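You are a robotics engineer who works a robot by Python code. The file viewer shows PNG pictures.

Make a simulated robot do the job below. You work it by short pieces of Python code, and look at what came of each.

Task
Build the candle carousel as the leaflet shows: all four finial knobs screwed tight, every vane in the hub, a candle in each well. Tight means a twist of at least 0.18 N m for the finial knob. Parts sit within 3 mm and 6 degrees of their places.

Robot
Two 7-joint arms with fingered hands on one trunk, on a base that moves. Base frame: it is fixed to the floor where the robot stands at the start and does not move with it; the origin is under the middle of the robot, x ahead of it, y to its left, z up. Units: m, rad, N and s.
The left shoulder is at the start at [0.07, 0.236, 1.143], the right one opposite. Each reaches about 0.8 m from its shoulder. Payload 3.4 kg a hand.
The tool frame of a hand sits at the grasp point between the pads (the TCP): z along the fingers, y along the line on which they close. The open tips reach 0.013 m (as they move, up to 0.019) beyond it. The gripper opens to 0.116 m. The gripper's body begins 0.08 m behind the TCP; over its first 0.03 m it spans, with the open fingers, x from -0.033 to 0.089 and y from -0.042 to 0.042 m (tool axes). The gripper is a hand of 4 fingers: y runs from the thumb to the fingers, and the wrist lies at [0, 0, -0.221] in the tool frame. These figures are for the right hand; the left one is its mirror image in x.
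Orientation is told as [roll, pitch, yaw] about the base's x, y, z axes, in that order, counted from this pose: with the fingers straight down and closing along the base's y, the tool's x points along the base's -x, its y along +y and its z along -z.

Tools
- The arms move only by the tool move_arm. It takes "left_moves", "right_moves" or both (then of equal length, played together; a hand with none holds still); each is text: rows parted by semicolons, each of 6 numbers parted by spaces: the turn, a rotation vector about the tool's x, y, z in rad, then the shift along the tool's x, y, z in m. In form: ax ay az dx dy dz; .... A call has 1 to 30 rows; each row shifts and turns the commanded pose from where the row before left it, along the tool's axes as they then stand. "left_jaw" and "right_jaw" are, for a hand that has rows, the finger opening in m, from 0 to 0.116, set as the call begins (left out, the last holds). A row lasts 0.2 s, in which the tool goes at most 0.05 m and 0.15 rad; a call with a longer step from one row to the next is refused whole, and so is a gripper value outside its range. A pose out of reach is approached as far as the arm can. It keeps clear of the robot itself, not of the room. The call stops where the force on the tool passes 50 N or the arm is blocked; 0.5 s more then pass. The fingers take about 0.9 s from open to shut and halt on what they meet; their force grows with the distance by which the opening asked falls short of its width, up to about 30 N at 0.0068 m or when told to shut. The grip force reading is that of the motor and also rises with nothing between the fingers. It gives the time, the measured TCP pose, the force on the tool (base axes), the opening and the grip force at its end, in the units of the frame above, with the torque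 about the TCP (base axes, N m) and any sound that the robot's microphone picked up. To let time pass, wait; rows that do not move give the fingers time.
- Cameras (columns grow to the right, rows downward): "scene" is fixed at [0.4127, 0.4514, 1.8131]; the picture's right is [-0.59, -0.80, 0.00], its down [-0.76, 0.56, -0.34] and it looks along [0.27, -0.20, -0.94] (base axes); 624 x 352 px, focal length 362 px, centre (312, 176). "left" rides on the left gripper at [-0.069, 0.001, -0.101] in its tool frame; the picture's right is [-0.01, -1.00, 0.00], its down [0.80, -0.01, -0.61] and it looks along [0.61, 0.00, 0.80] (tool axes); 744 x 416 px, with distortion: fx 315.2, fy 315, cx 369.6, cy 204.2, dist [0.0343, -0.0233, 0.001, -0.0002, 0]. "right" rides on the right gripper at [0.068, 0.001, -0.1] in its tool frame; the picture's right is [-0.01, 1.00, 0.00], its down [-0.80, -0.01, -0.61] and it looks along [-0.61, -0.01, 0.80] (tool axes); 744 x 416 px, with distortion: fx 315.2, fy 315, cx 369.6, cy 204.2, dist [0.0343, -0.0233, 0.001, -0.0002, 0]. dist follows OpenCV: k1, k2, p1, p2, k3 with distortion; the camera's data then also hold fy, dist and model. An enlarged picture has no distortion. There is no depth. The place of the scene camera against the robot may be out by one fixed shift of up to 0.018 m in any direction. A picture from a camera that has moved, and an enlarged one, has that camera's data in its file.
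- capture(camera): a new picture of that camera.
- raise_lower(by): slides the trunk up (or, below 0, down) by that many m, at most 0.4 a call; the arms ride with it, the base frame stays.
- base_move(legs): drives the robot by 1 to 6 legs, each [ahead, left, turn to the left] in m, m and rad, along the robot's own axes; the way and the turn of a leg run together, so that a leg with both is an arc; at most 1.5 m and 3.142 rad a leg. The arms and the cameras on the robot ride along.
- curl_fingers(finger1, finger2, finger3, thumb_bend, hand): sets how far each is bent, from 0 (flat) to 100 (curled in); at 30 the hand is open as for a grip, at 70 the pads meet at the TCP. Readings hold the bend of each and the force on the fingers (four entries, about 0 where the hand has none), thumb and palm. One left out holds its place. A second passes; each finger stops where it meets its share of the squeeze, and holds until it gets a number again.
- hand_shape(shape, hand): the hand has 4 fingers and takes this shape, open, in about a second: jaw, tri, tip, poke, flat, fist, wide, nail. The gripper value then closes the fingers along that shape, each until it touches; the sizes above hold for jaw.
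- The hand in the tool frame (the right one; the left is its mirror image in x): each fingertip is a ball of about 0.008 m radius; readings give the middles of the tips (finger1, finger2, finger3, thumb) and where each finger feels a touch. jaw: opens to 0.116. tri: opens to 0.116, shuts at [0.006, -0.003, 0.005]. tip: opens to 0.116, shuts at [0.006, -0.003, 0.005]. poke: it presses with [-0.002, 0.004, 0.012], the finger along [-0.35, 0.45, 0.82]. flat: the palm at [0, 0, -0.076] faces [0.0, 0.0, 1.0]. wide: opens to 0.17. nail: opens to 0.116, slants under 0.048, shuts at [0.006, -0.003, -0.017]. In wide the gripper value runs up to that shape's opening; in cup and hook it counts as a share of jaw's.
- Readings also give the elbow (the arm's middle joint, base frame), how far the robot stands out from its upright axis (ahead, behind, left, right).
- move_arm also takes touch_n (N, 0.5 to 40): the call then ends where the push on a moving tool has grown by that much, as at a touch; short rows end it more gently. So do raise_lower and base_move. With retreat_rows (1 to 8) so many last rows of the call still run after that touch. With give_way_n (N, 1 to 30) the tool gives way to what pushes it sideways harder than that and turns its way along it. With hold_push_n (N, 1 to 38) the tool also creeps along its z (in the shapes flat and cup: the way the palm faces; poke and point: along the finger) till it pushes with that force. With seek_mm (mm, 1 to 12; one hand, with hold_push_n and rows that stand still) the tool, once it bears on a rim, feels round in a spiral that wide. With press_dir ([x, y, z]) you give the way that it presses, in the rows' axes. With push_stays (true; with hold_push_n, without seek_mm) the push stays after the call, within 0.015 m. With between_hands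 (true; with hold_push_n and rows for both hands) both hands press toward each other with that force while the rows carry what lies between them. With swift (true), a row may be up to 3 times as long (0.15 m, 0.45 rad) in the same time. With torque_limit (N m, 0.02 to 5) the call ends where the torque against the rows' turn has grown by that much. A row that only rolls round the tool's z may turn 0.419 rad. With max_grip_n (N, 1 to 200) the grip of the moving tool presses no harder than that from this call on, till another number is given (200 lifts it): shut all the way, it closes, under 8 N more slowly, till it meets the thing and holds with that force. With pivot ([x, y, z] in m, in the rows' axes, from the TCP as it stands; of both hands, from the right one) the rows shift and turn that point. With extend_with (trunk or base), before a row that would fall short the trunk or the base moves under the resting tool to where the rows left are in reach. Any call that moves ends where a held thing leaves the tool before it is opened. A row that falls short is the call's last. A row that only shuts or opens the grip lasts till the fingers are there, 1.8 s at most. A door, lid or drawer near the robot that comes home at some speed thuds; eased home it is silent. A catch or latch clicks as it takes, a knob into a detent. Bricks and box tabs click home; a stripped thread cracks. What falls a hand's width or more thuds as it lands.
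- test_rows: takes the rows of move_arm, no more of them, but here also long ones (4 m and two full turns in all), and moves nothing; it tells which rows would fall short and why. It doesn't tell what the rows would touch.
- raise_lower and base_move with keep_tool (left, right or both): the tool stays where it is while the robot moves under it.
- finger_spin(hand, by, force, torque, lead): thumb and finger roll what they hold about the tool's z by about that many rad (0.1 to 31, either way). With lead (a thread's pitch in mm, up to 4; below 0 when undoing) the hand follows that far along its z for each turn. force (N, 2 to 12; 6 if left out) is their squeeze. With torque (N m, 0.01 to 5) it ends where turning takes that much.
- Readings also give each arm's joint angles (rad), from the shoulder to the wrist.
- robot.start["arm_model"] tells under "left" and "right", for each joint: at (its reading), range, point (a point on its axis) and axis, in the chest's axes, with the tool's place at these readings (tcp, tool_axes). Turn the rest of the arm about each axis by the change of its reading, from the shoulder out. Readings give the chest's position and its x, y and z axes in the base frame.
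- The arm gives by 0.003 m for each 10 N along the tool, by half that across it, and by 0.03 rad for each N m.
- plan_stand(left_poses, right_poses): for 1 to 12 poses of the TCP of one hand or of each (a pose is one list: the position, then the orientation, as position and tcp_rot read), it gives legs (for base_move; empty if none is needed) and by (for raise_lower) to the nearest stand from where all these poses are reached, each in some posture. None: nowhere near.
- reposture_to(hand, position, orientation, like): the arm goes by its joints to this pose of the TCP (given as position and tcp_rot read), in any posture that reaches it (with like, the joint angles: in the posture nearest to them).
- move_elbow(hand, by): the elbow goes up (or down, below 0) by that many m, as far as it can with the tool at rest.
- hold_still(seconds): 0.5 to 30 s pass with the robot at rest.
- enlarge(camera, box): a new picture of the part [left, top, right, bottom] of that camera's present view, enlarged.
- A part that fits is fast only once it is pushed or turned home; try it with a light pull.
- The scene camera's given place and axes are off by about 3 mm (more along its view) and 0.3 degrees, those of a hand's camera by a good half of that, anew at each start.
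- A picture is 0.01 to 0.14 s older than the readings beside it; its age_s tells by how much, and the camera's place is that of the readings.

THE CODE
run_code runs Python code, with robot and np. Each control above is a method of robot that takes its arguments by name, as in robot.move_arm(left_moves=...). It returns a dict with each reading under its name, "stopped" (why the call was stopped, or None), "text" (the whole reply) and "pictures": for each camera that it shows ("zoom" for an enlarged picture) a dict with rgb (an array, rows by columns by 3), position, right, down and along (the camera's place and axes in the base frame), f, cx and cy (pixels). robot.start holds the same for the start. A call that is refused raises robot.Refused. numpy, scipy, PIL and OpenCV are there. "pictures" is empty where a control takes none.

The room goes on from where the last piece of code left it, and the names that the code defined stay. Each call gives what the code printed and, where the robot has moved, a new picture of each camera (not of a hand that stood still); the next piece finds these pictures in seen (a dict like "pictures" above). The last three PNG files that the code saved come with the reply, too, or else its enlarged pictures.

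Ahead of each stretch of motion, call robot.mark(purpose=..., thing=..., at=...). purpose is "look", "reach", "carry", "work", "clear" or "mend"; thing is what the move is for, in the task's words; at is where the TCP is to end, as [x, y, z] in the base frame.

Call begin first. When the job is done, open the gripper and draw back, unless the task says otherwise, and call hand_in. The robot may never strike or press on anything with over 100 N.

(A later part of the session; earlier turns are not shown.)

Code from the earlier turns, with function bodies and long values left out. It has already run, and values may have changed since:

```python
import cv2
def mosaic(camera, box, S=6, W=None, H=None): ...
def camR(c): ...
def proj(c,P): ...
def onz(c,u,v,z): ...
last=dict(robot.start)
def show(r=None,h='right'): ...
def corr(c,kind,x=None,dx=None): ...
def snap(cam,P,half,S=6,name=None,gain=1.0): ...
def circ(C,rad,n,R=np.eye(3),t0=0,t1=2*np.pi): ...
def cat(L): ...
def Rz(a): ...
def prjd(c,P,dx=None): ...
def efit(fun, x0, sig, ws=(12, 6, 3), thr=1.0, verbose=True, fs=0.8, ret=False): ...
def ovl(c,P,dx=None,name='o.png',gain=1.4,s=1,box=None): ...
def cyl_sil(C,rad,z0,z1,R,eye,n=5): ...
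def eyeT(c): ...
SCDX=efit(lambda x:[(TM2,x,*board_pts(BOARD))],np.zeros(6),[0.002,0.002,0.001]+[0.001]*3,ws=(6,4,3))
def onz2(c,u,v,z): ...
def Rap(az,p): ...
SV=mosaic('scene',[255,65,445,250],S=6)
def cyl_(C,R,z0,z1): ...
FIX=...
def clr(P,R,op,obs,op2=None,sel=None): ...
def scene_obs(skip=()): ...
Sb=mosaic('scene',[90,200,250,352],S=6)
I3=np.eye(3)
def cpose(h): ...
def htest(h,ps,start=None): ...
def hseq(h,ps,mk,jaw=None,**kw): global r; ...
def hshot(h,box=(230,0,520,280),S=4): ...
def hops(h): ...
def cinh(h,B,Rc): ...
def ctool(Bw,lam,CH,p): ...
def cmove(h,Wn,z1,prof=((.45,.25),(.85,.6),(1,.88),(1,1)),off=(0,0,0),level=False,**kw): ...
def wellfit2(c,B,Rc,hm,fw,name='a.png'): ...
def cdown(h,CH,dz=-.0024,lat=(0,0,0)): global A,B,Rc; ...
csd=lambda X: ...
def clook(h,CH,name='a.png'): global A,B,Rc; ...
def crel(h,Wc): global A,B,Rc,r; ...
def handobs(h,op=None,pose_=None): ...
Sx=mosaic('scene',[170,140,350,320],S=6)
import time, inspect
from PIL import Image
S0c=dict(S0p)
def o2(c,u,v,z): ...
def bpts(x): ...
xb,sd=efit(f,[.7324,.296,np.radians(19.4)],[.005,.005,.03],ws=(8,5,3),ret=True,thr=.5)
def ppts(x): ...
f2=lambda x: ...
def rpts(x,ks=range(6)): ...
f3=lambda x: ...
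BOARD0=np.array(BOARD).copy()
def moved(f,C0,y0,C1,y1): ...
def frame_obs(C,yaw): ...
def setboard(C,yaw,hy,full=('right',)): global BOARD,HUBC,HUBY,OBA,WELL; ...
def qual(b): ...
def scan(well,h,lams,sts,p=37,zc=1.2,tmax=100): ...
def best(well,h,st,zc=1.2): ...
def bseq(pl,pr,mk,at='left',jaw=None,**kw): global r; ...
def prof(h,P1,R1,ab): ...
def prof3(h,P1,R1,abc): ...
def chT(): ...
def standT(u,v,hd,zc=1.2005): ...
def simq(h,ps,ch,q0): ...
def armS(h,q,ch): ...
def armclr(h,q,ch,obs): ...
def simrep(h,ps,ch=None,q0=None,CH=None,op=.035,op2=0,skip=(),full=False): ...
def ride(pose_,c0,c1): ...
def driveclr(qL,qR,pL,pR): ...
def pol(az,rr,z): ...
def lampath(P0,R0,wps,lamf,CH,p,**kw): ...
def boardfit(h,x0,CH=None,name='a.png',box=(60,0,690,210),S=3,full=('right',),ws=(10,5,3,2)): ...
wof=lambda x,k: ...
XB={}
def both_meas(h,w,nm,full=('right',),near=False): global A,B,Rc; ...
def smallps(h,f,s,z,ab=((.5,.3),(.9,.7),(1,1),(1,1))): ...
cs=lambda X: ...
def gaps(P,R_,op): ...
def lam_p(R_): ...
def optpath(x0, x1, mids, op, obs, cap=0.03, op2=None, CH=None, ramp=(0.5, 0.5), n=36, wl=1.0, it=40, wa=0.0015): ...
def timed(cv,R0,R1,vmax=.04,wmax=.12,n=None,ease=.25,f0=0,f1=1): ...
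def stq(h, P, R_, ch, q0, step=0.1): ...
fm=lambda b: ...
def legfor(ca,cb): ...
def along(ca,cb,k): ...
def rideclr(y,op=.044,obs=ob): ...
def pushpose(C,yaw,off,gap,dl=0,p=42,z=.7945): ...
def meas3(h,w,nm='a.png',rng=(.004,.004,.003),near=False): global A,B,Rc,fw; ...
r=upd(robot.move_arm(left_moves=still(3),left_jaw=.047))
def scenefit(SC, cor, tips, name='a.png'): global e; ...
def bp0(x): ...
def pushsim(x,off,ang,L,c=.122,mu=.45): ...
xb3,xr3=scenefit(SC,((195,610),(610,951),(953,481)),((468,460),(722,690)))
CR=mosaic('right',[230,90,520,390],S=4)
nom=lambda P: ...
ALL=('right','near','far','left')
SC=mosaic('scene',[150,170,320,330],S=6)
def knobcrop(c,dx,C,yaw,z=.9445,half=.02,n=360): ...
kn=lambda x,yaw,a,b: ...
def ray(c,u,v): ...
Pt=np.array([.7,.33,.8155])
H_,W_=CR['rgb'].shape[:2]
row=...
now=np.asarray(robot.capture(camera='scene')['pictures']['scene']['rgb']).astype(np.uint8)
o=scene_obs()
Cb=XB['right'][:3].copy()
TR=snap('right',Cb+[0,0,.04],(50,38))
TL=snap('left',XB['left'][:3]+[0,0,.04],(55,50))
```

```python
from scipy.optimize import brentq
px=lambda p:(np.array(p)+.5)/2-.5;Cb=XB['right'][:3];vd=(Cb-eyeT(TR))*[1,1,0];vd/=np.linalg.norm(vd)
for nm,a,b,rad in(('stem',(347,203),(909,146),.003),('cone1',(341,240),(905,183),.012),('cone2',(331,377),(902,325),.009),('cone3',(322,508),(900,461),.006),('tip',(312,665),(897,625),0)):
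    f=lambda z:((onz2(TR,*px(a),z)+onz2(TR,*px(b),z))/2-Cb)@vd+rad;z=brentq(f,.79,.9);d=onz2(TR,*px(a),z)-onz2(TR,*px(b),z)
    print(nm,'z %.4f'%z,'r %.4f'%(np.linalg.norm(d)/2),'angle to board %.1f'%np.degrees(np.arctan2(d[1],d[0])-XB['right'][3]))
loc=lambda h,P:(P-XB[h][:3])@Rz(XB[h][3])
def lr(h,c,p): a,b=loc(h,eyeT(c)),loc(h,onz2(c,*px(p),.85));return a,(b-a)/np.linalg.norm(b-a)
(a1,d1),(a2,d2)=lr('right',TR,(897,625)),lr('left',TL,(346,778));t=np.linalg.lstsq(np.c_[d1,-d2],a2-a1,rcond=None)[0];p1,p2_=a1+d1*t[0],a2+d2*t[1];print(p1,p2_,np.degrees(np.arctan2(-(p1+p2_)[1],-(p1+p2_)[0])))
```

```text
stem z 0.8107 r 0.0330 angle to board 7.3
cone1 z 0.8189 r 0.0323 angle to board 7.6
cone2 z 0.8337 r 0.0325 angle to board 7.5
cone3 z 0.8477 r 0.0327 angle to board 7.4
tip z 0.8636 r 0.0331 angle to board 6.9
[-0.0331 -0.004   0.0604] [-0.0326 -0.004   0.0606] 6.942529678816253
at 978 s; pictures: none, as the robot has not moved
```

```python
t0=time.time();h='right';X=XB[h].copy();setboard(X,X[3],xr3[3],full=ALL)
TRw=snap('right',X[:3]+[0,0,.01],(50,30));f=lambda x:[(TRw,None,*cat([circ(np.r_[x[:3]],x[3],30,I3,np.radians(-120),np.radians(40))]))]
xt,sd=efit(f,np.r_[X[0],X[1],.8107,.05],[.0005,.0005,.0005,.003],ws=(8,4,2),ret=True,thr=.4);print(xt,sd);ovl(TRw,f(xt)[0][2],None,'a.png',gain=1.8,s=2)
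RTT=xt[3];Cc_=np.r_[X[:2],0];tr=[Cc_+Rz(X[3]+np.radians(7)+a)@[.0328,0,0] for a in(0,np.pi)]
def cone(C):
    def f(Y):
        rr=np.linalg.norm(Y[:,:2]-C[:2],axis=1);return np.maximum((rr-.014*(.866-np.maximum(Y[:,2],.819))/.047)*.96,Y[:,2]-.866)
    return f
o=scene_obs();o['turn']=cyl_(Cc_,RTT,.805,.8112);o['trees']=lambda Y:np.minimum(np.minimum(cone(tr[0])(Y),cone(tr[1])(Y)),np.minimum(cyl_(Cc_,.0118,.81,.844)(Y),cyl_(Cc_,.0045,.81,.98)(Y)))
def rimpose(a,gap,p,z=.8152,k=1.):
    R_=Rap(np.degrees(X[3])-90+a*k,-p);tip=np.r_[X[:2],z]+Rz(X[3]+np.radians(a))@[0,-(np.sqrt(RTT**2-.0105**2)+.0095+gap),0];return tip-R_@[.019,0,.004],R_
on={k:f for k,f in o.items() if k not in('turn','board')}
for p in(50,55,60):
    for a,k in((3.3,1),(-3.3,1),(3.3,0)):
        P,R_=rimpose(a,0,p,k=k);print(p,a,k,clr(P,R_,-.003,on),clr(P,R_,-.003,{k:o[k] for k in('turn','board')}))
    print('   ',fm(stq(h,P,R_,chT(),np.array(last[h+'_joint angles']))))
print(time.time()-t0)
```

```text
efit n 28 inl 28 med 0.1
[0.7316 0.3687 0.8106 0.0481] [0.0003 0.0005 0.0002 0.0003]
50 3.3 1 {'col0': 1.7, 'wr': 8.7, 'col3': 9.9, 'trees': 12.4} {'turn': 1.4, 'board': 3.2}
50 -3.3 1 {'col3': 1.7, 'wr': 8.7, 'col0': 9.9, 'trees': 12.4} {'turn': 1.4, 'board': 3.2}
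50 3.3 0 {'col0': 2.6, 'col3': 8.9, 'wr': 9.6, 'trees': 11.2} {'turn': 1.3, 'board': 3.2}
    m0.53 a53 c131 q7 0.4
55 3.3 1 {'col0': 2.8, 'wr': 7.3, 'col3': 11.8, 'trees': 14.8} {'turn': 1.6, 'board': 3.6}
55 -3.3 1 {'col3': 2.8, 'wr': 7.3, 'col0': 11.8, 'trees': 14.8} {'turn': 1.6, 'board': 3.6}
55 3.3 0 {'col0': 4.2, 'wr': 8.2, 'col3': 10.3, 'trees': 13.7} {'turn': 1.3, 'board': 3.6}
    m0.57 a66 c140 q7 0.2
60 3.3 1 {'col0': 4.7, 'wr': 5.9, 'col3': 14.1, 'trees': 17.7} {'turn': 1.6, 'board': 3.9}
60 -3.3 1 {'col3': 4.7, 'wr': 5.9, 'col0': 14.1, 'trees': 17.7} {'turn': 1.6, 'board': 3.9}
60 3.3 0 {'col0': 6.6, 'wr': 6.7, 'col3': 12.2, 'trees': 16.7} {'turn': 1.3, 'board': 3.9}
    m0.60 a79 c154 q7 -0.0
4.359549045562744
at 978 s; pictures: a.png
```

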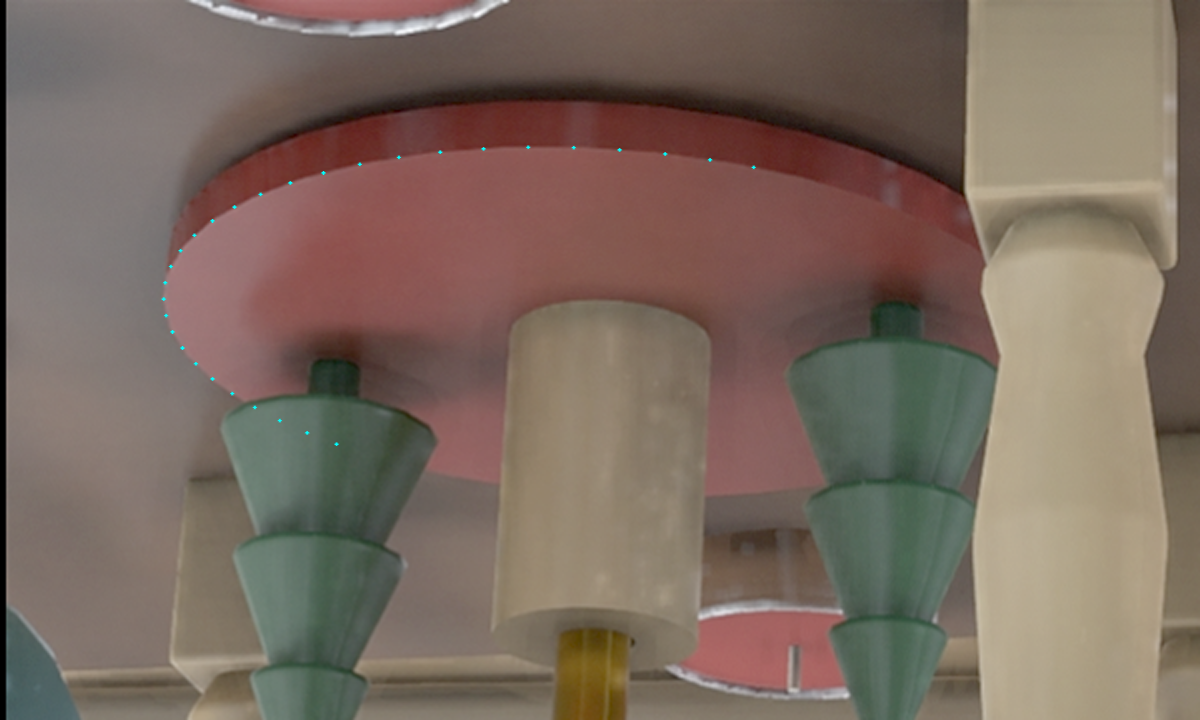

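```python
t0=time.time();FIX['turn']=o['turn'];FIX['trees']=o['trees'];hshot(h,(300,100,440,180));PR0,RR0=cpose(h)
Pi,Ri=rimpose(1.5,.005,60,z=.822,k=0);li,pi_=lam_p(Ri);ey=Rz(X[3])[:,1]
obr={k:f for k,f in scene_obs().items() if k not in('basket','wash','leaf','wf','wl','crack','rest1','rest2','v0','v60','v120','knob1','col1','knob2','col2','hub')}
cvr=optpath(np.r_[PR0,lam_p(RR0)],np.r_[Pi,li,pi_],[np.r_[Pi-ey*.11+[-.015,0,.045],-88,52],np.r_[Pi-ey*.035+[0,0,.018],li,60]],-.003,obr,cap=.014,ramp=(.4,.25),it=20,n=36,wa=.002,wl=.5)
pr=timed(cvr,RR0,Ri,vmax=.026,n=16);simrep(h,pr,op=-.003,op2=None,full=True);print([list(clr(P,R_,.08,obr).items())[0] for P,R_ in pr[:10]]);print([((P-X[:3])@Rz(X[3])*1000).round(0).tolist() for P,R_ in pr]);print(htest(h,pr)[:60],time.time()-t0)
```

```text
cost 0.00024 [[0.705, 0.224, 0.895, -88.191, 48.433], [0.729, 0.289, 0.864, -86.163, 56.63]]
right n 16 arm (79, 'vrack') end (79, 'vrack') chest 156 hand (8.8, 'turn') held  m 0.54 j4 err 0.0002 step 0.11 q [ 1.02  0.23 -1.48  0.95 -0.84  0.8   0.04] E [ 0.531 -0.058  1.061]
 arm [(235, 'v240'), (230, 'v240'), (220, 'v240'), (207, 'v240'), (192, 'v240'), (176, 'v240'), (162, 'v240'), (147, 'v240'), (133, 'v240'), (120, 'v240'), (109, 'v240'), (101, 'v240'), (92, 'v300'), (86, 'v300'), (82, 'vrack'), (79, 'vrack')] 
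 hand [(102.3, 'vrack'), (100.0, 'vrack'), (96.5, 'vrack'), (91.5, 'vrack'), (87.4, 'vrack'), (87.5, 'knob3'), (70.8, 'knob3'), (54.8, 'plate'), (40.1, 'plate'), (27.3, 'col3'), (22.5, 'col3'), (18.1, 'col3'), (15.1, 'col3'), (11.9, 'wr'), (10.4, 'wr'), (8.8, 'turn')] 
 held 
[('vrack', 104.1), ('vrack', 101.8), ('vrack', 98.3), ('vrack', 93.3), ('vrack', 89.0), ('vrack', 88.0), ('plate', 74.2), ('plate', 56.4), ('plate', 40.1), ('col3', 24.3)]
[[-92.0, -260.0, 127.0], [-89.0, -253.0, 125.0], [-83.0, -242.0, 122.0], [-76.0, -226.0, 117.0], [-67.0, -207.0, 112.0], [-59.0, -189.0, 107.0], [-51.0, -171.0, 101.0], [-42.0, -153.0, 95.0], [-34.0, -135.0, 89.0], [-26.0, -118.0, 82.0], [-18.0, -100.0, 75.0], [-11.0, -84.0, 64.0], [-5.0, -71.0, 53.0], [-1.0, -62.0, 45.0], [1.0, -57.0, 39.0], [2.0, -55.0, 37.0]]
every row is in reach
right fingertips at the last pose, as  7.427296876907349
at 978 s; pictures: scene, 5291_zoom.png
```

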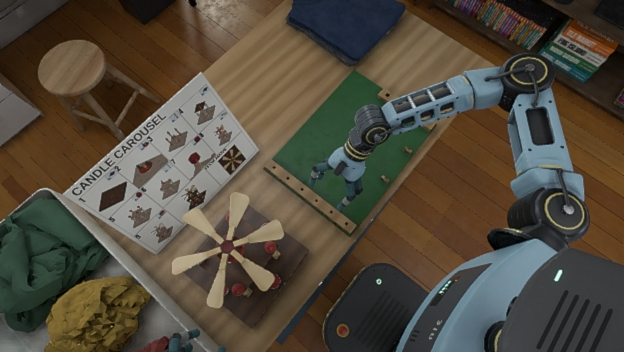

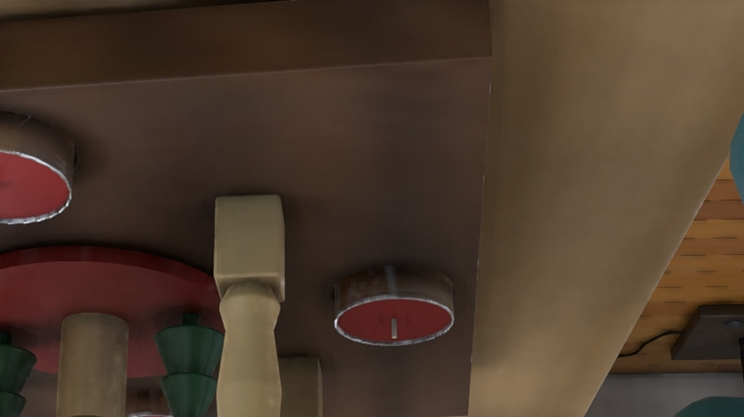

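```python
ff=np.linspace(0,1,200);Y=cvr(ff);f1=ff[np.argmin(abs(((Y[:,:3]-X[:3])@Rz(X[3]))[:,1]+.082))];pr=timed(cvr,RR0,Ri,vmax=.028,f1=f1);simrep(h,pr,op=-.003,op2=None)
hseq(h,pr,('mend','turntable'),jaw=0,max_grip_n=12);print(r['stopped'],hops(h),last[h+'_fingertips'])
X2=boardfit(h,X.copy(),None,'a.png',box=(60,0,690,260),full=ALL,ws=(14,8,4,2));P0,R0=cpose(h);print(((P0-X2[:3])@Rz(X2[3])*1000).round(1),lam_p(R0))
```

```text
right n 10 arm (101, 'v240') end (101, 'v240') chest 187 hand (17.7, 'col3') held  m 0.55 j4 err 0.0001 step 0.13 q [ 1.12  0.39 -1.56  1.21 -0.91  0.74  0.22] E [ 0.535 -0.102  1.087]
right uvz [0.727  0.2854 0.8634] rpy [  0.2 -56.   93.6] w 0.0017 gf 0.1 F [0.4 0.  0. ] M [-0.01, -0.01, -0.03] ff [0.1, 0.1, 0.1, 0.0, 0.0, 0.0] q [ 1.12  0.41 -1.57  1.23 -0.91  0.73  0.22] zc 1.2015 t 980.9 stop None
None (np.float64(0.002599999999999998), np.float64(0.008299999999999998)) [[0.018, 0.0104, 0.0052], [-0.0184, 0.013, 0.0051], [-0.0195, -0.0113, 0.0044], [0.0174, -0.0082, 0.0047]]
efit n 44 inl 44 med 0.09
right board [0.7297 0.3688 0.8024 0.0736] yaw 4.22 sd [0.18 1.06 0.05 3.23]
[ -8.1 -84.2  63.3] (np.float64(-86.15997150765399), np.float64(56.05888813397309))
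at 981 s; pictures: scene, right, a.png
```

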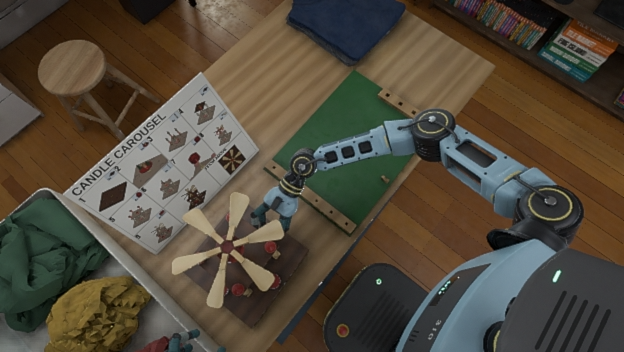

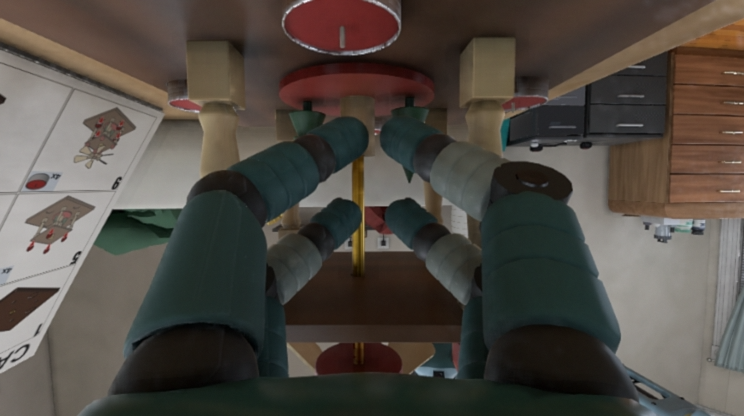

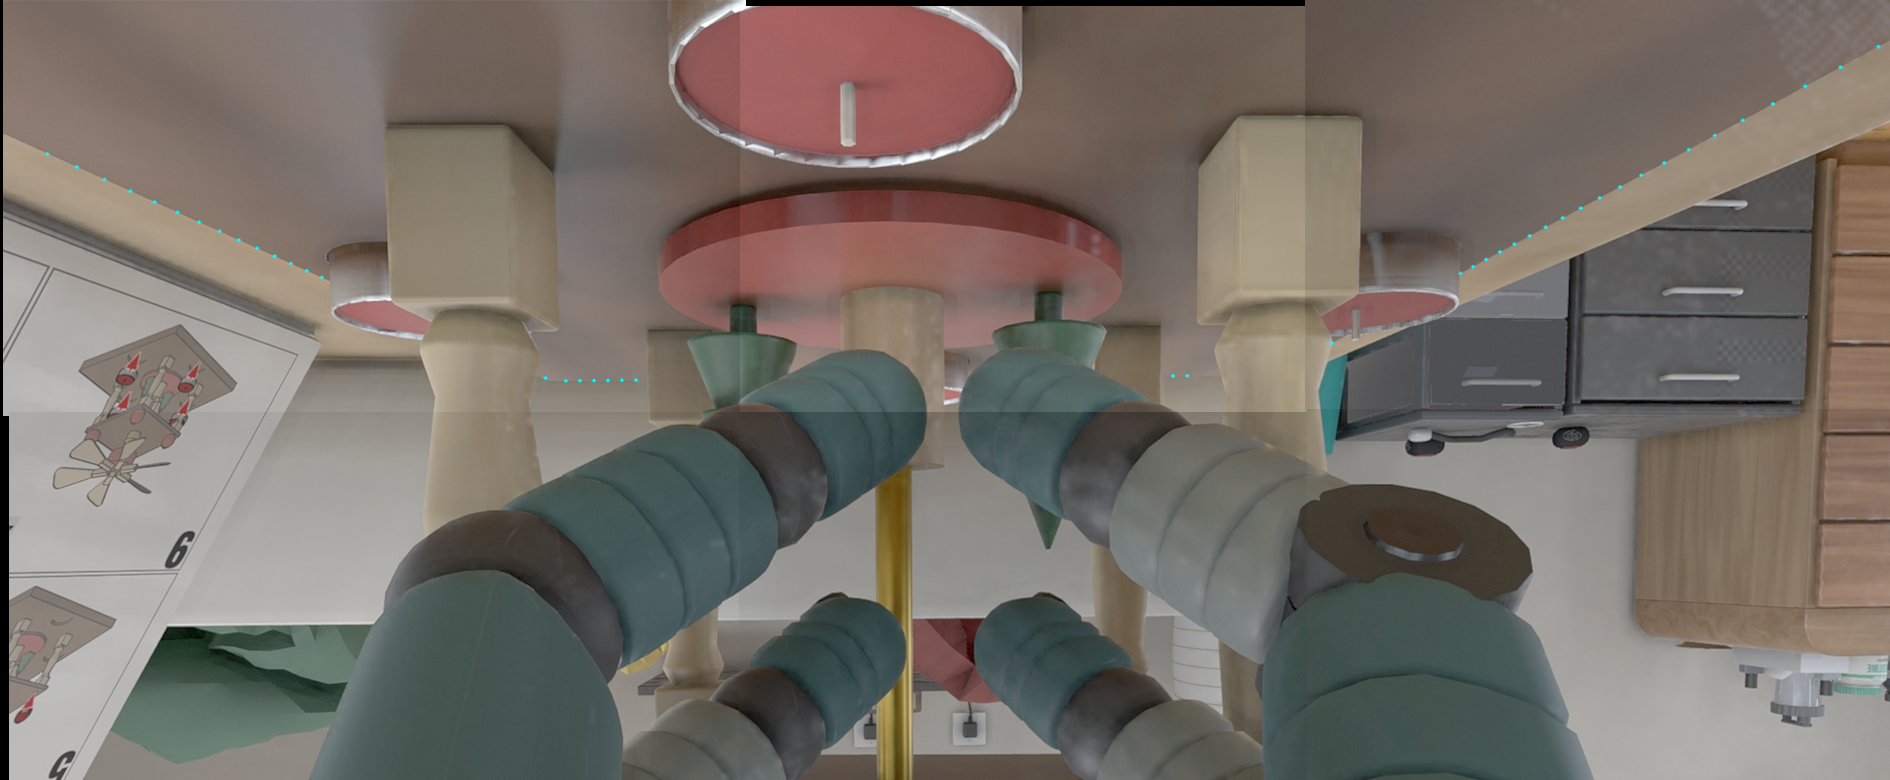

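```python
A=hshot(h,(220,20,500,160),S=5);P0,R0=cpose(h);e=eyeT(A);a0=np.arctan2(*(e-X2[:3])[1::-1]);bb=np.arccos(RTT/np.linalg.norm((e-X2[:3])[:2]))
f=lambda x:[(A,None,*cat([circ(x,RTT,50,I3,a0-bb*1.45,a0+bb*1.45),cyl_sil(x,RTT,-.0045,-.0005,I3,e,3)]))]
xt,sd=efit(f,np.r_[X2[:2],.8102],[.002,.002,.002],ws=(10,5,3,2),ret=True,thr=.4);print(xt,sd);ovl(A,f(xt)[0][2],None,'a.png',gain=1.8)
dX=xt-np.r_[X[:2],.8106];print(dX);X[:2]=xt[:2];ZT=xt[2];setboard(X,X[3],xr3[3],full=ALL);Cc_=np.r_[X[:2],0];tr=[Cc_+Rz(X[3]+np.radians(7)+a)@[.0328,0,0] for a in(0,np.pi)]
FIX['turn']=cyl_(Cc_,RTT,.805,ZT);FIX['trees']=lambda Y:np.minimum(np.minimum(cone(tr[0])(Y),cone(tr[1])(Y)),np.minimum(cyl_(Cc_,.0118,.81,.844)(Y),cyl_(Cc_,.0045,.81,.98)(Y)))
P1,R1=rimpose(3.0,.0015,60,z=ZT+.005,k=0);ps=prof(h,P1,R1,((.12,.06),(.32,.18),(.55,.36),(.75,.56),(.9,.78),(.98,.94),(1,1),(1,1)));simrep(h,ps,op=-.002,op2=None,full=True);print(clr(P1,R1,-.002,scene_obs()))
```

```text
efit n 56 inl 55 med 0.22
[0.7298 0.368  0.8094] [0.     0.0002 0.0001]
[-0.002  -0.0007 -0.0012]
right n 8 arm (72, 'vrack') end (72, 'vrack') chest 151 hand (3.1, 'turn') held  m 0.61 j2 err 0.0001 step 0.06 q [ 1.01  0.21 -1.48  0.91 -0.83  0.81  0.01] E [ 0.53  -0.051  1.059]
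 arm [(99, 'v300'), (93, 'v300'), (88, 'v300'), (84, 'v300'), (80, 'vrack'), (74, 'vrack'), (72, 'vrack'), (72, 'vrack')] 
 hand [(18.6, 'col3'), (16.8, 'col3'), (13.5, 'col3'), (13.0, 'wr'), (9.1, 'turn'), (4.7, 'turn'), (3.1, 'turn'), (3.1, 'turn')] 
 held 
{'turn': 3.1, 'board': 3.2, 'wr': 5.6, 'col0': 7.4}
at 981 s; pictures: a.png
```

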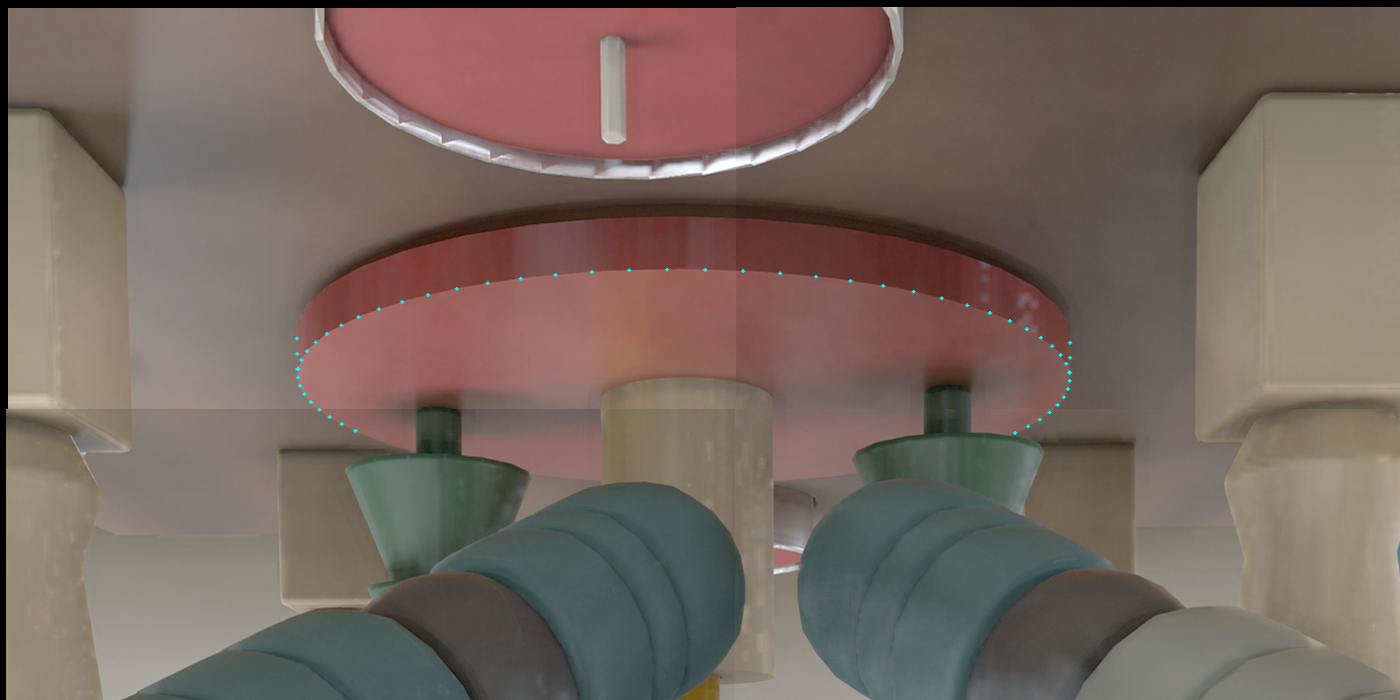

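```python
hseq(h,ps,('mend','turntable'),touch_n=2.5);print(r['stopped'],hops(h),last[h+'_fingertips'])
A=hshot(h,(220,20,520,200),S=5);P0,R0=cpose(h);e=eyeT(A);a0=np.arctan2(*(e-X[:3])[1::-1]);bb=np.arccos(RTT/np.linalg.norm((e-X[:3])[:2]))
ovl(A,circ(np.r_[X[:2],ZT],RTT,60)[0],None,'a.png',gain=1.8);print(((P0+R0@[.019,0,.004]-np.r_[X[:2],ZT])@Rz(X[3])*1000).round(1))
```

```text
right uvz [0.7356 0.3179 0.8325] rpy [  0.5 -59.7  93.8] w 0.0001 gf 12.0 F [-0.3  0.1 -0.3] M [0.01, -0.01, -0.02] ff [0.0, 0.1, 0.0, 0.1, 0.1, 0.0] q [ 1.01  0.23 -1.48  0.96 -0.84  0.79  0.03] zc 1.2015 t 983.3 stop None
None (np.float64(-0.0049), np.float64(-0.005900000000000001)) [[0.0192, 0.0057, 0.0052], [-0.0186, 0.0066, 0.0046], [-0.0192, -0.0035, 0.0043], [0.0181, -0.0054, 0.0057]]
[  2.  -56.6   5.2]
at 983 s; pictures: scene, right, a.png
```

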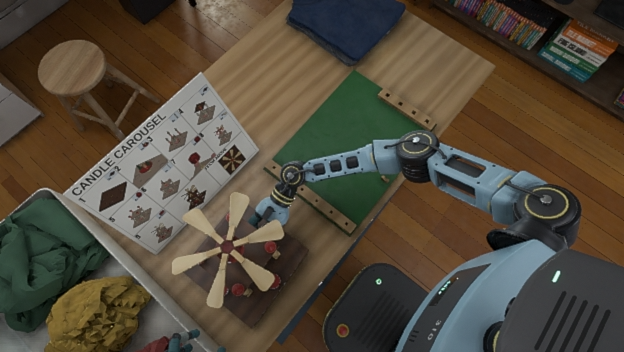

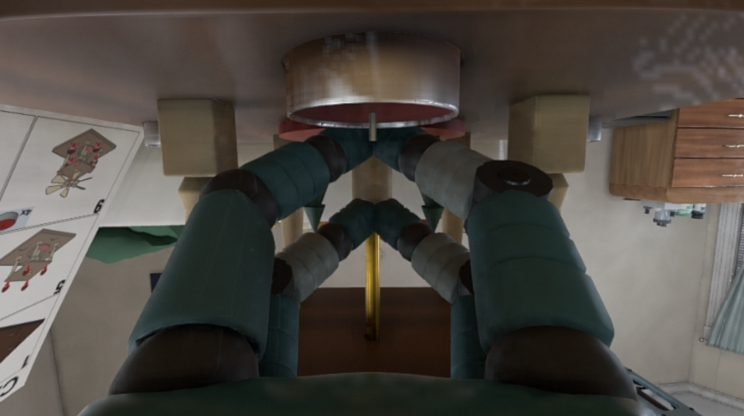

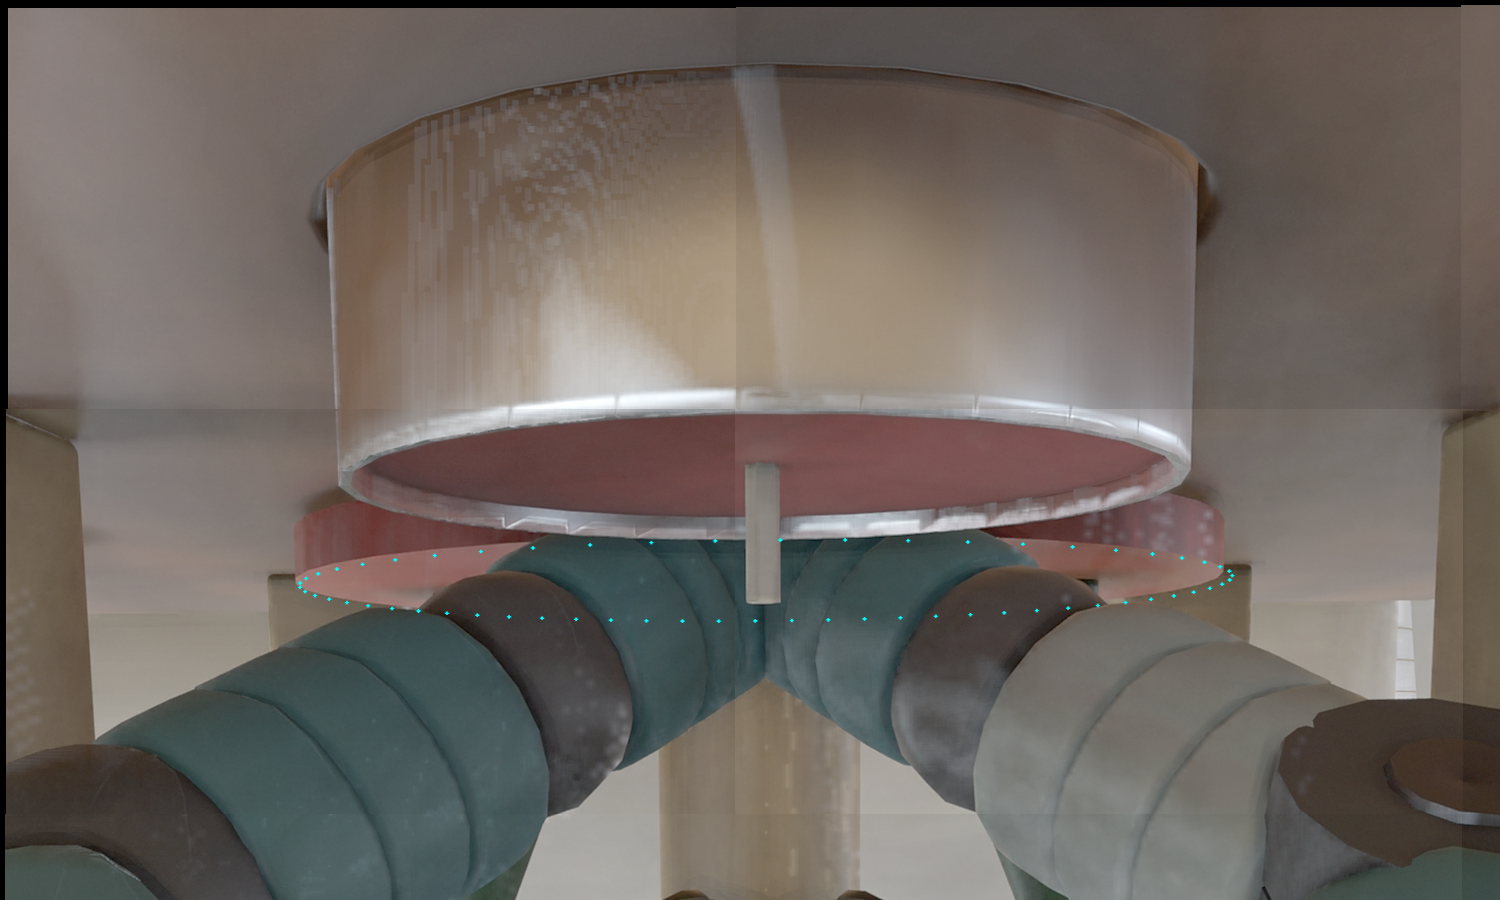

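```python
hseq(h,smallps(h,1.2,0,-.3,((.5,.5),(1,1),(1,1))),('mend','turntable'),touch_n=2.5);print(r['stopped'],last[h+'_finger forces'],r.get('right_touch'))
```

```text
right uvz [0.7359 0.3198 0.8321] rpy [  0.4 -60.4  93.8] w 0.0001 gf 12.2 F [ 0.3 -0.9  0.4] M [0.01, 0.02, 0.02] ff [0.0, 0.0, 0.0, 0.0, 0.0, 0.1] q [ 1.    0.22 -1.47  0.94 -0.84  0.8   0.01] zc 1.2015 t 984.2 stop None
None [0.0, 0.0, 0.0, 0.0, 0.0, 0.1] None
at 984 s; pictures: scene
```

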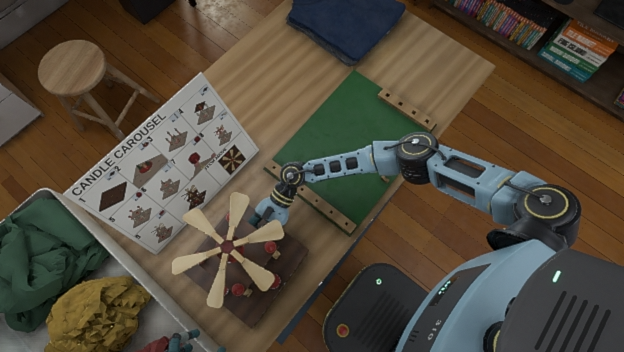

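```python
hseq(h,smallps(h,1.0,0,-.2,((.5,.5),(1,1),(1,1))),('mend','turntable'),touch_n=2.5);print(r['stopped'],last[h+'_finger forces'],r.get('right_touch'))
TL2=snap('left',XB['left'][:3]+[0,-.01,.025],(55,50));Image.fromarray(cv2.resize(np.clip((TL2['rgb']/255.)**(1/1.8)*255,0,255).astype(np.uint8),None,fx=2,fy=2,interpolation=cv2.INTER_CUBIC)).save('b.png')
```

```text
right uvz [0.7367 0.3206 0.8318] rpy [  0.3 -60.4  93.8] w 0.0001 gf 12.0 F [ 0.5 -0.   0.9] M [-0.02, 0.01, 0.01] ff [0.0, 0.0, 0.0, 0.1, 0.1, 0.0] q [ 1.    0.21 -1.47  0.93 -0.84  0.8   0.01] zc 1.2015 t 985.2 stop None
None [0.0, 0.0, 0.0, 0.1, 0.1, 0.0] None
at 985 s; pictures: scene, b.png
```

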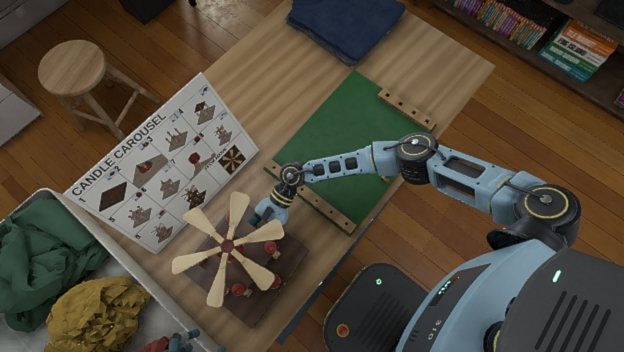

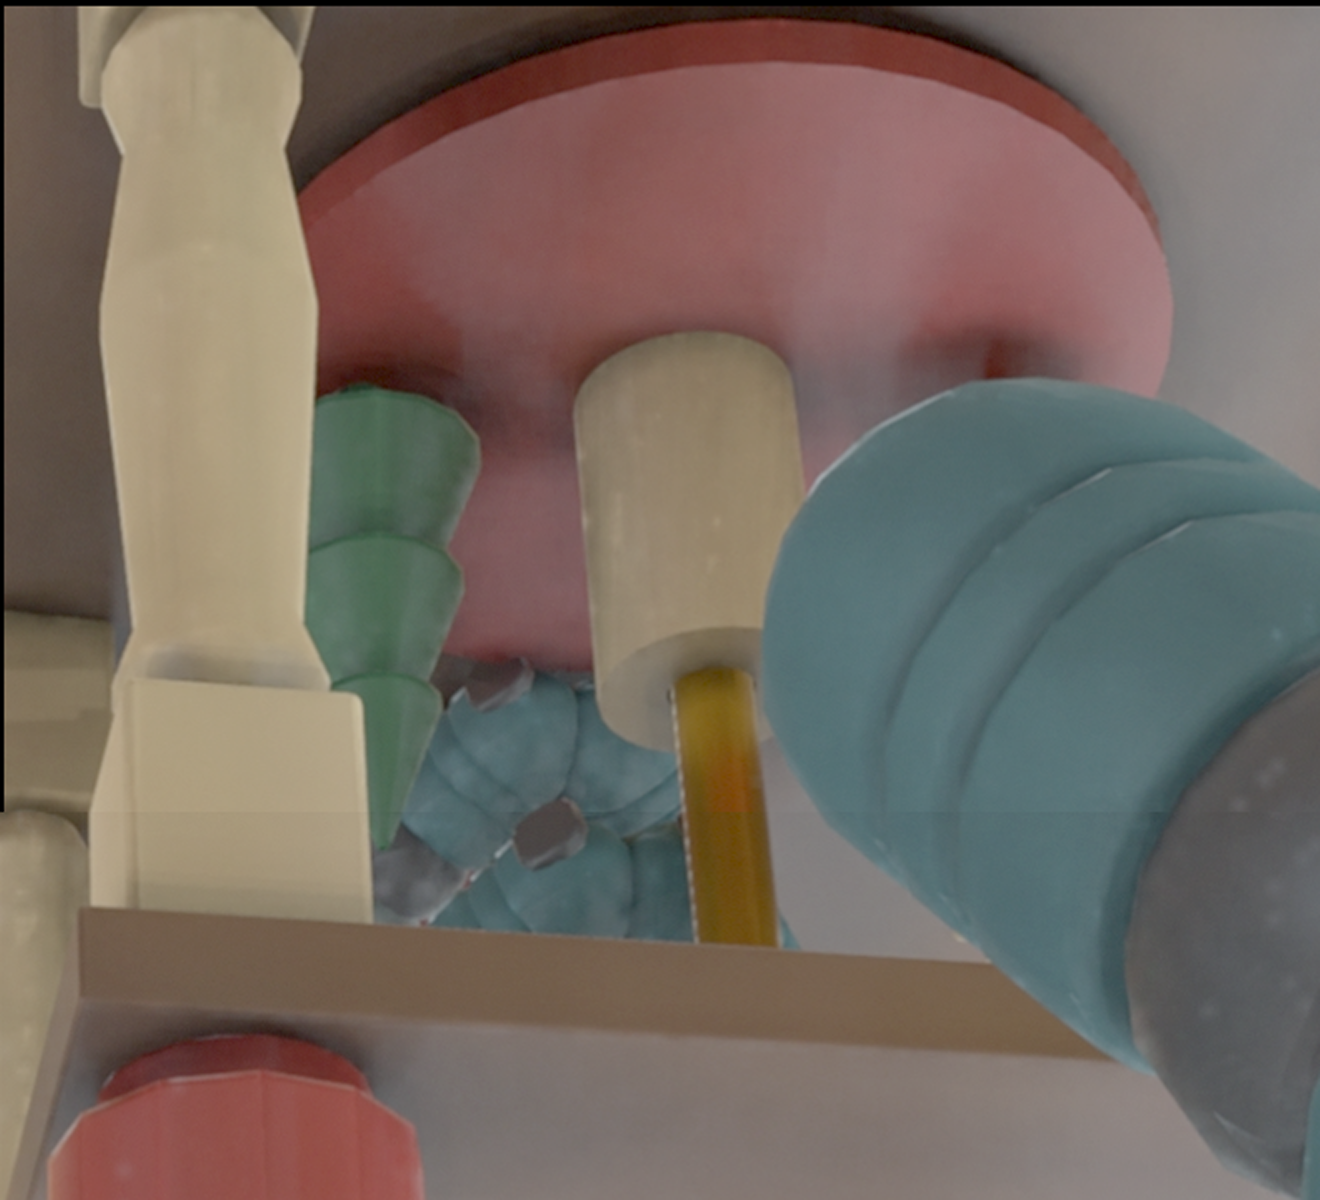

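```python
P0,R0=cpose(h);fw=R0[:,2]*[1,1,0];fw/=np.linalg.norm(fw);sd_=np.cross(fw,[0,0,1])
ps=[(P0+(fw*f+sd_*s)*1e-3,R0) for f,s in((.25,-.4),(.45,-1.3),(.6,-2.3),(.6,-3.3),(.45,-4.3),(.3,-5.1),(.25,-5.5),(.25,-5.5))]
hseq(h,ps,('mend','turntable'),touch_n=3);print(r['stopped'],last[h+'_finger forces'],r.get('right_touch'))
TL3=snap('left',XB['left'][:3]+[0,-.01,.025],(55,50));Image.fromarray(cv2.resize(np.clip((TL3['rgb']/255.)**(1/1.8)*255,0,255).astype(np.uint8),None,fx=2,fy=2,interpolation=cv2.INTER_CUBIC)).save('b.png')
```

```text
right uvz [0.7302 0.32   0.8319] rpy [  0.3 -60.3  93.8] w 0.0001 gf 11.4 F [ 0.2 -0.3  2.3] M [-0.01, -0.06, -0.02] ff [0.0, 0.1, 0.0, 0.1, 0.1, 0.0] q [ 1.    0.23 -1.48  0.98 -0.84  0.77  0.03] zc 1.2015 t 987.0 stop None
None [0.0, 0.1, 0.0, 0.1, 0.1, 0.0] None
at 987 s; pictures: scene, right, b.png
```

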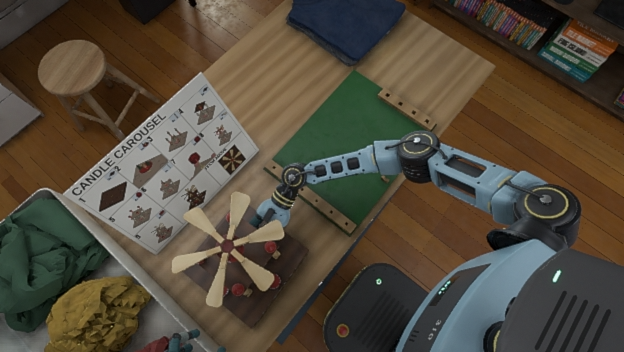

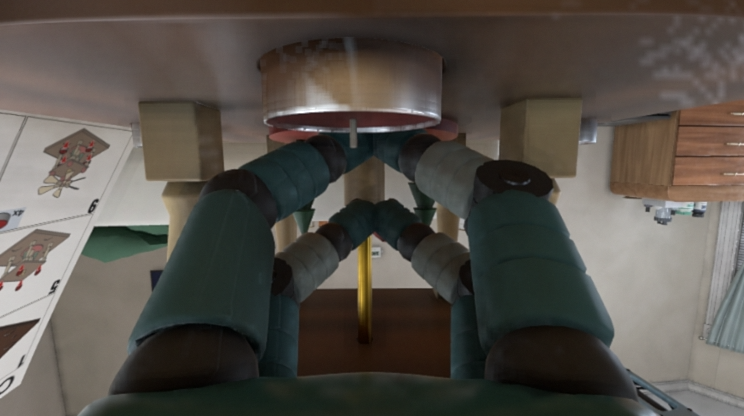

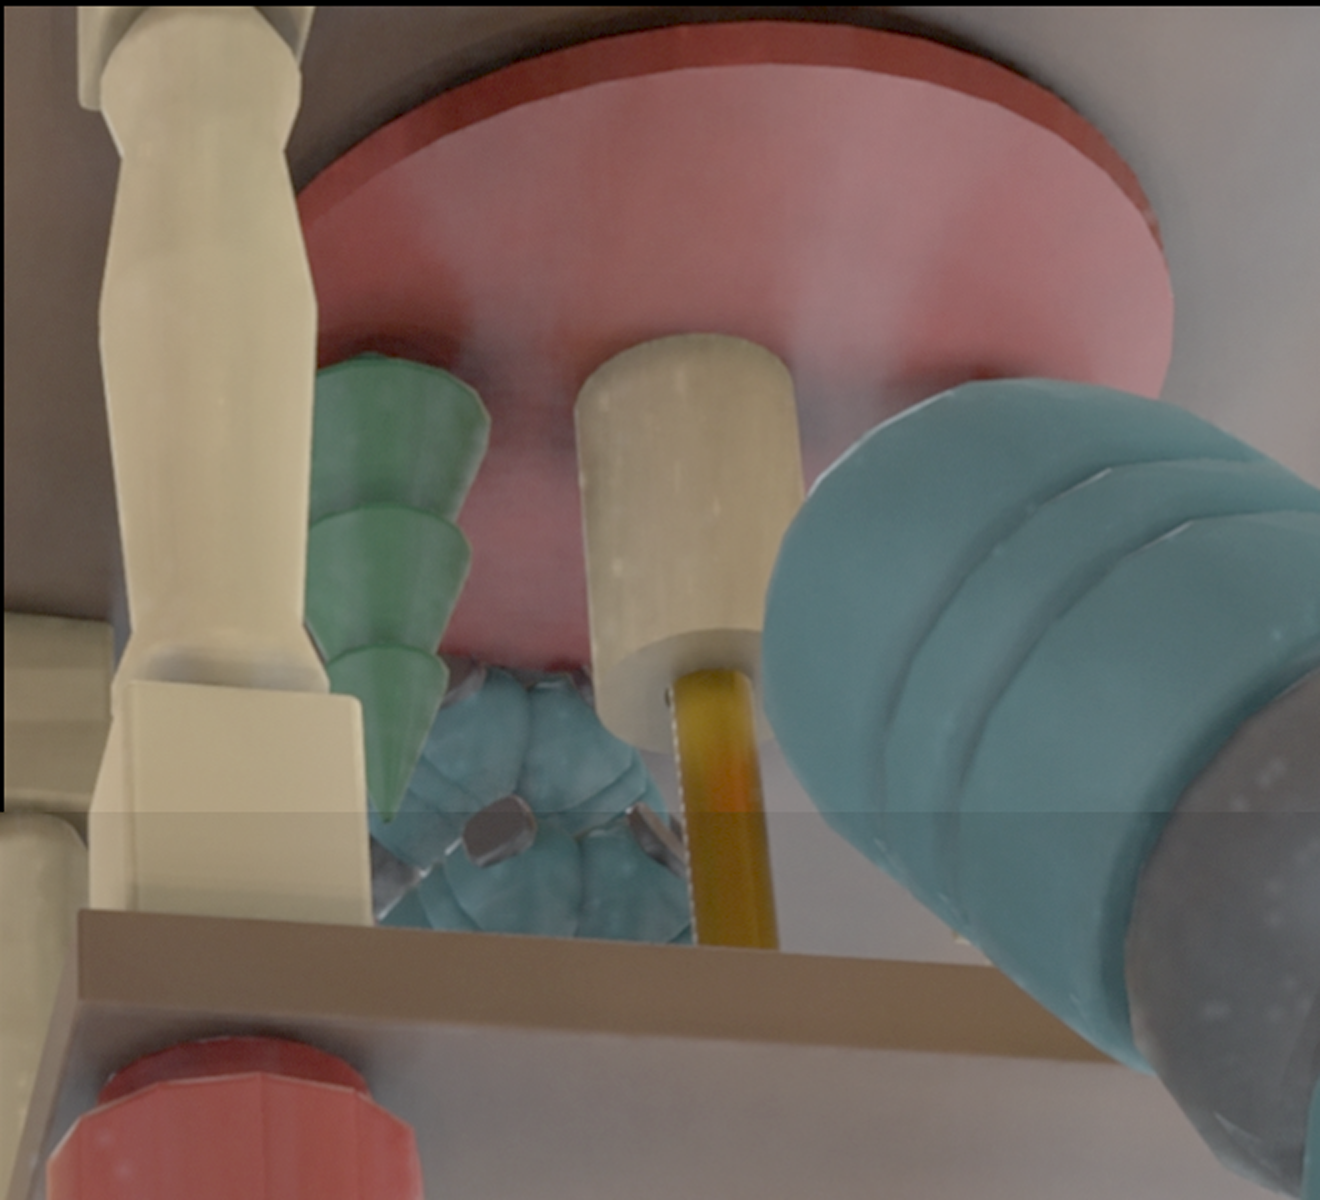

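```python
hshot(h,(300,100,440,180));PR0,RR0=cpose(h);ey=Rz(X[3])[:,1];ex=Rz(X[3])[:,0];obr={k:f for k,f in scene_obs().items() if k in obr}
yE=np.array([.70,.12,.93,-88,38.]);RE=Rap(-88,-38)
cvo=optpath(np.r_[PR0,lam_p(RR0)],yE,[np.r_[PR0-ey*.008+ex*.001+[0,0,.009],-86,60],np.r_[PR0-ey*.04+ex*.002+[0,0,.034],-86,57],np.r_[PR0-ey*.11+[0,0,.066],-87,49]],-.003,obr,cap=.016,ramp=(.35,.4),it=20,n=40,wa=.002,wl=.5)
pr=timed(cvo,RR0,RE,vmax=.024,ease=.35);simrep(h,pr,op=-.003,op2=None,full=True);print([(((P-PR0)@Rz(X[3]))*1000).round(1).tolist() for P,R_ in pr[:6]])
```

```text
cost 0.0002 [[0.731, 0.314, 0.842, -85.229, 61.646], [0.73, 0.287, 0.867, -83.586, 62.846], [0.72, 0.22, 0.898, -84.53, 54.568]]
right n 15 arm (72, 'vrack') end (223, 'v240') chest 153 hand (2.0, 'turn') held  m 0.62 j2 err 0.0002 step 0.11 q [ 1.43  0.9  -1.69  1.72 -1.14  0.92  0.58] E [ 0.489 -0.221  1.171]
 arm [(72, 'vrack'), (74, 'vrack'), (79, 'vrack'), (88, 'vrack'), (105, 'vrack'), (127, 'vrack'), (149, 'v240'), (162, 'v240'), (175, 'v240'), (189, 'v240'), (201, 'v240'), (211, 'v240'), (218, 'v240'), (222, 'v240'), (223, 'v240')] 
 hand [(2.0, 'turn'), (6.7, 'turn'), (14.2, 'col3'), (19.6, 'col3'), (21.8, 'plate'), (23.8, 'plate'), (35.0, 'plate'), (52.8, 'plate'), (73.0, 'plate'), (89.6, 'vrack'), (90.6, 'vrack'), (94.6, 'vrack'), (98.2, 'vrack'), (100.4, 'vrack'), (101.1, 'vrack')] 
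 held 
[[-0.1, -1.2, 1.9], [-0.5, -4.7, 7.6], [-1.2, -11.5, 16.5], [-2.2, -22.8, 27.5], [-4.6, -39.1, 39.1], [-8.8, -59.5, 49.8]]
at 987 s; pictures: 5340_zoom.png
```

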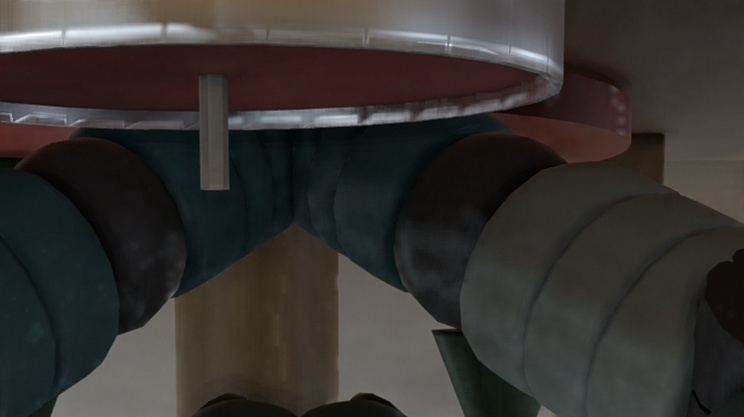

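```python
ff=np.linspace(0,1,200);Y=cvo(ff);f1=ff[np.argmin(abs((Y[:,:3]-PR0)@ey+.075))];pr=timed(cvo,RR0,RE,vmax=.02,ease=.35,f1=f1);simrep(h,pr,op=-.003,op2=None,full=True)
hseq(h,pr,('clear','turntable'));print(r['stopped'])
SC=mosaic('scene',[150,170,320,330],S=6);SC['kind']='scene';SC['dx']=SCDX
xb4,xr4=scenefit(SC,((195,610),(610,951),(953,481)),((468,460),(722,690)));print('rotor - board',np.degrees(xr4[3]-xb4[2]))
TL4=snap('left',XB['left'][:3]+[0,-.01,.025],(55,50));Image.fromarray(cv2.resize(np.clip((TL4['rgb']/255.)**(1/1.8)*255,0,255).astype(np.uint8),None,fx=2,fy=2,interpolation=cv2.INTER_CUBIC)).save('b.png')
```

```text
right n 8 arm (72, 'vrack') end (143, 'vrack') chest 153 hand (2.7, 'turn') held  m 0.62 j2 err 0.0001 step 0.08 q [ 1.11  0.52 -1.49  1.29 -0.86  0.85  0.15] E [ 0.524 -0.135  1.092]
 arm [(72, 'vrack'), (76, 'vrack'), (84, 'vrack'), (98, 'vrack'), (114, 'vrack'), (130, 'vrack'), (140, 'vrack'), (143, 'vrack')] 
 hand [(2.7, 'turn'), (10.6, 'turn'), (16.9, 'col3'), (21.8, 'plate'), (22.2, 'plate'), (25.0, 'plate'), (29.4, 'plate'), (31.1, 'plate')] 
 held 
right uvz [0.725  0.2445 0.8876] rpy [  0.  -58.2  96. ] w 0.0001 gf 11.9 F [0.2 0.6 0.2] M [0.01, -0.01, -0.01] ff [0.0, 0.0, 0.0, 0.0, 0.0, 0.1] q [ 1.1   0.54 -1.49  1.31 -0.87  0.83  0.16] zc 1.2015 t 989.0 stop None
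None
efit n 64 inl 57 med 0.36
efit n 300 inl 123 med 1.32
board [0.7225 0.3687] yaw 4.1 rotor [0.7283 0.3679 1.0143] [-0.2  0.3 -1.1]
rotor - board -4.301152796273402
at 989 s; pictures: scene, right, a.png, b.png
```

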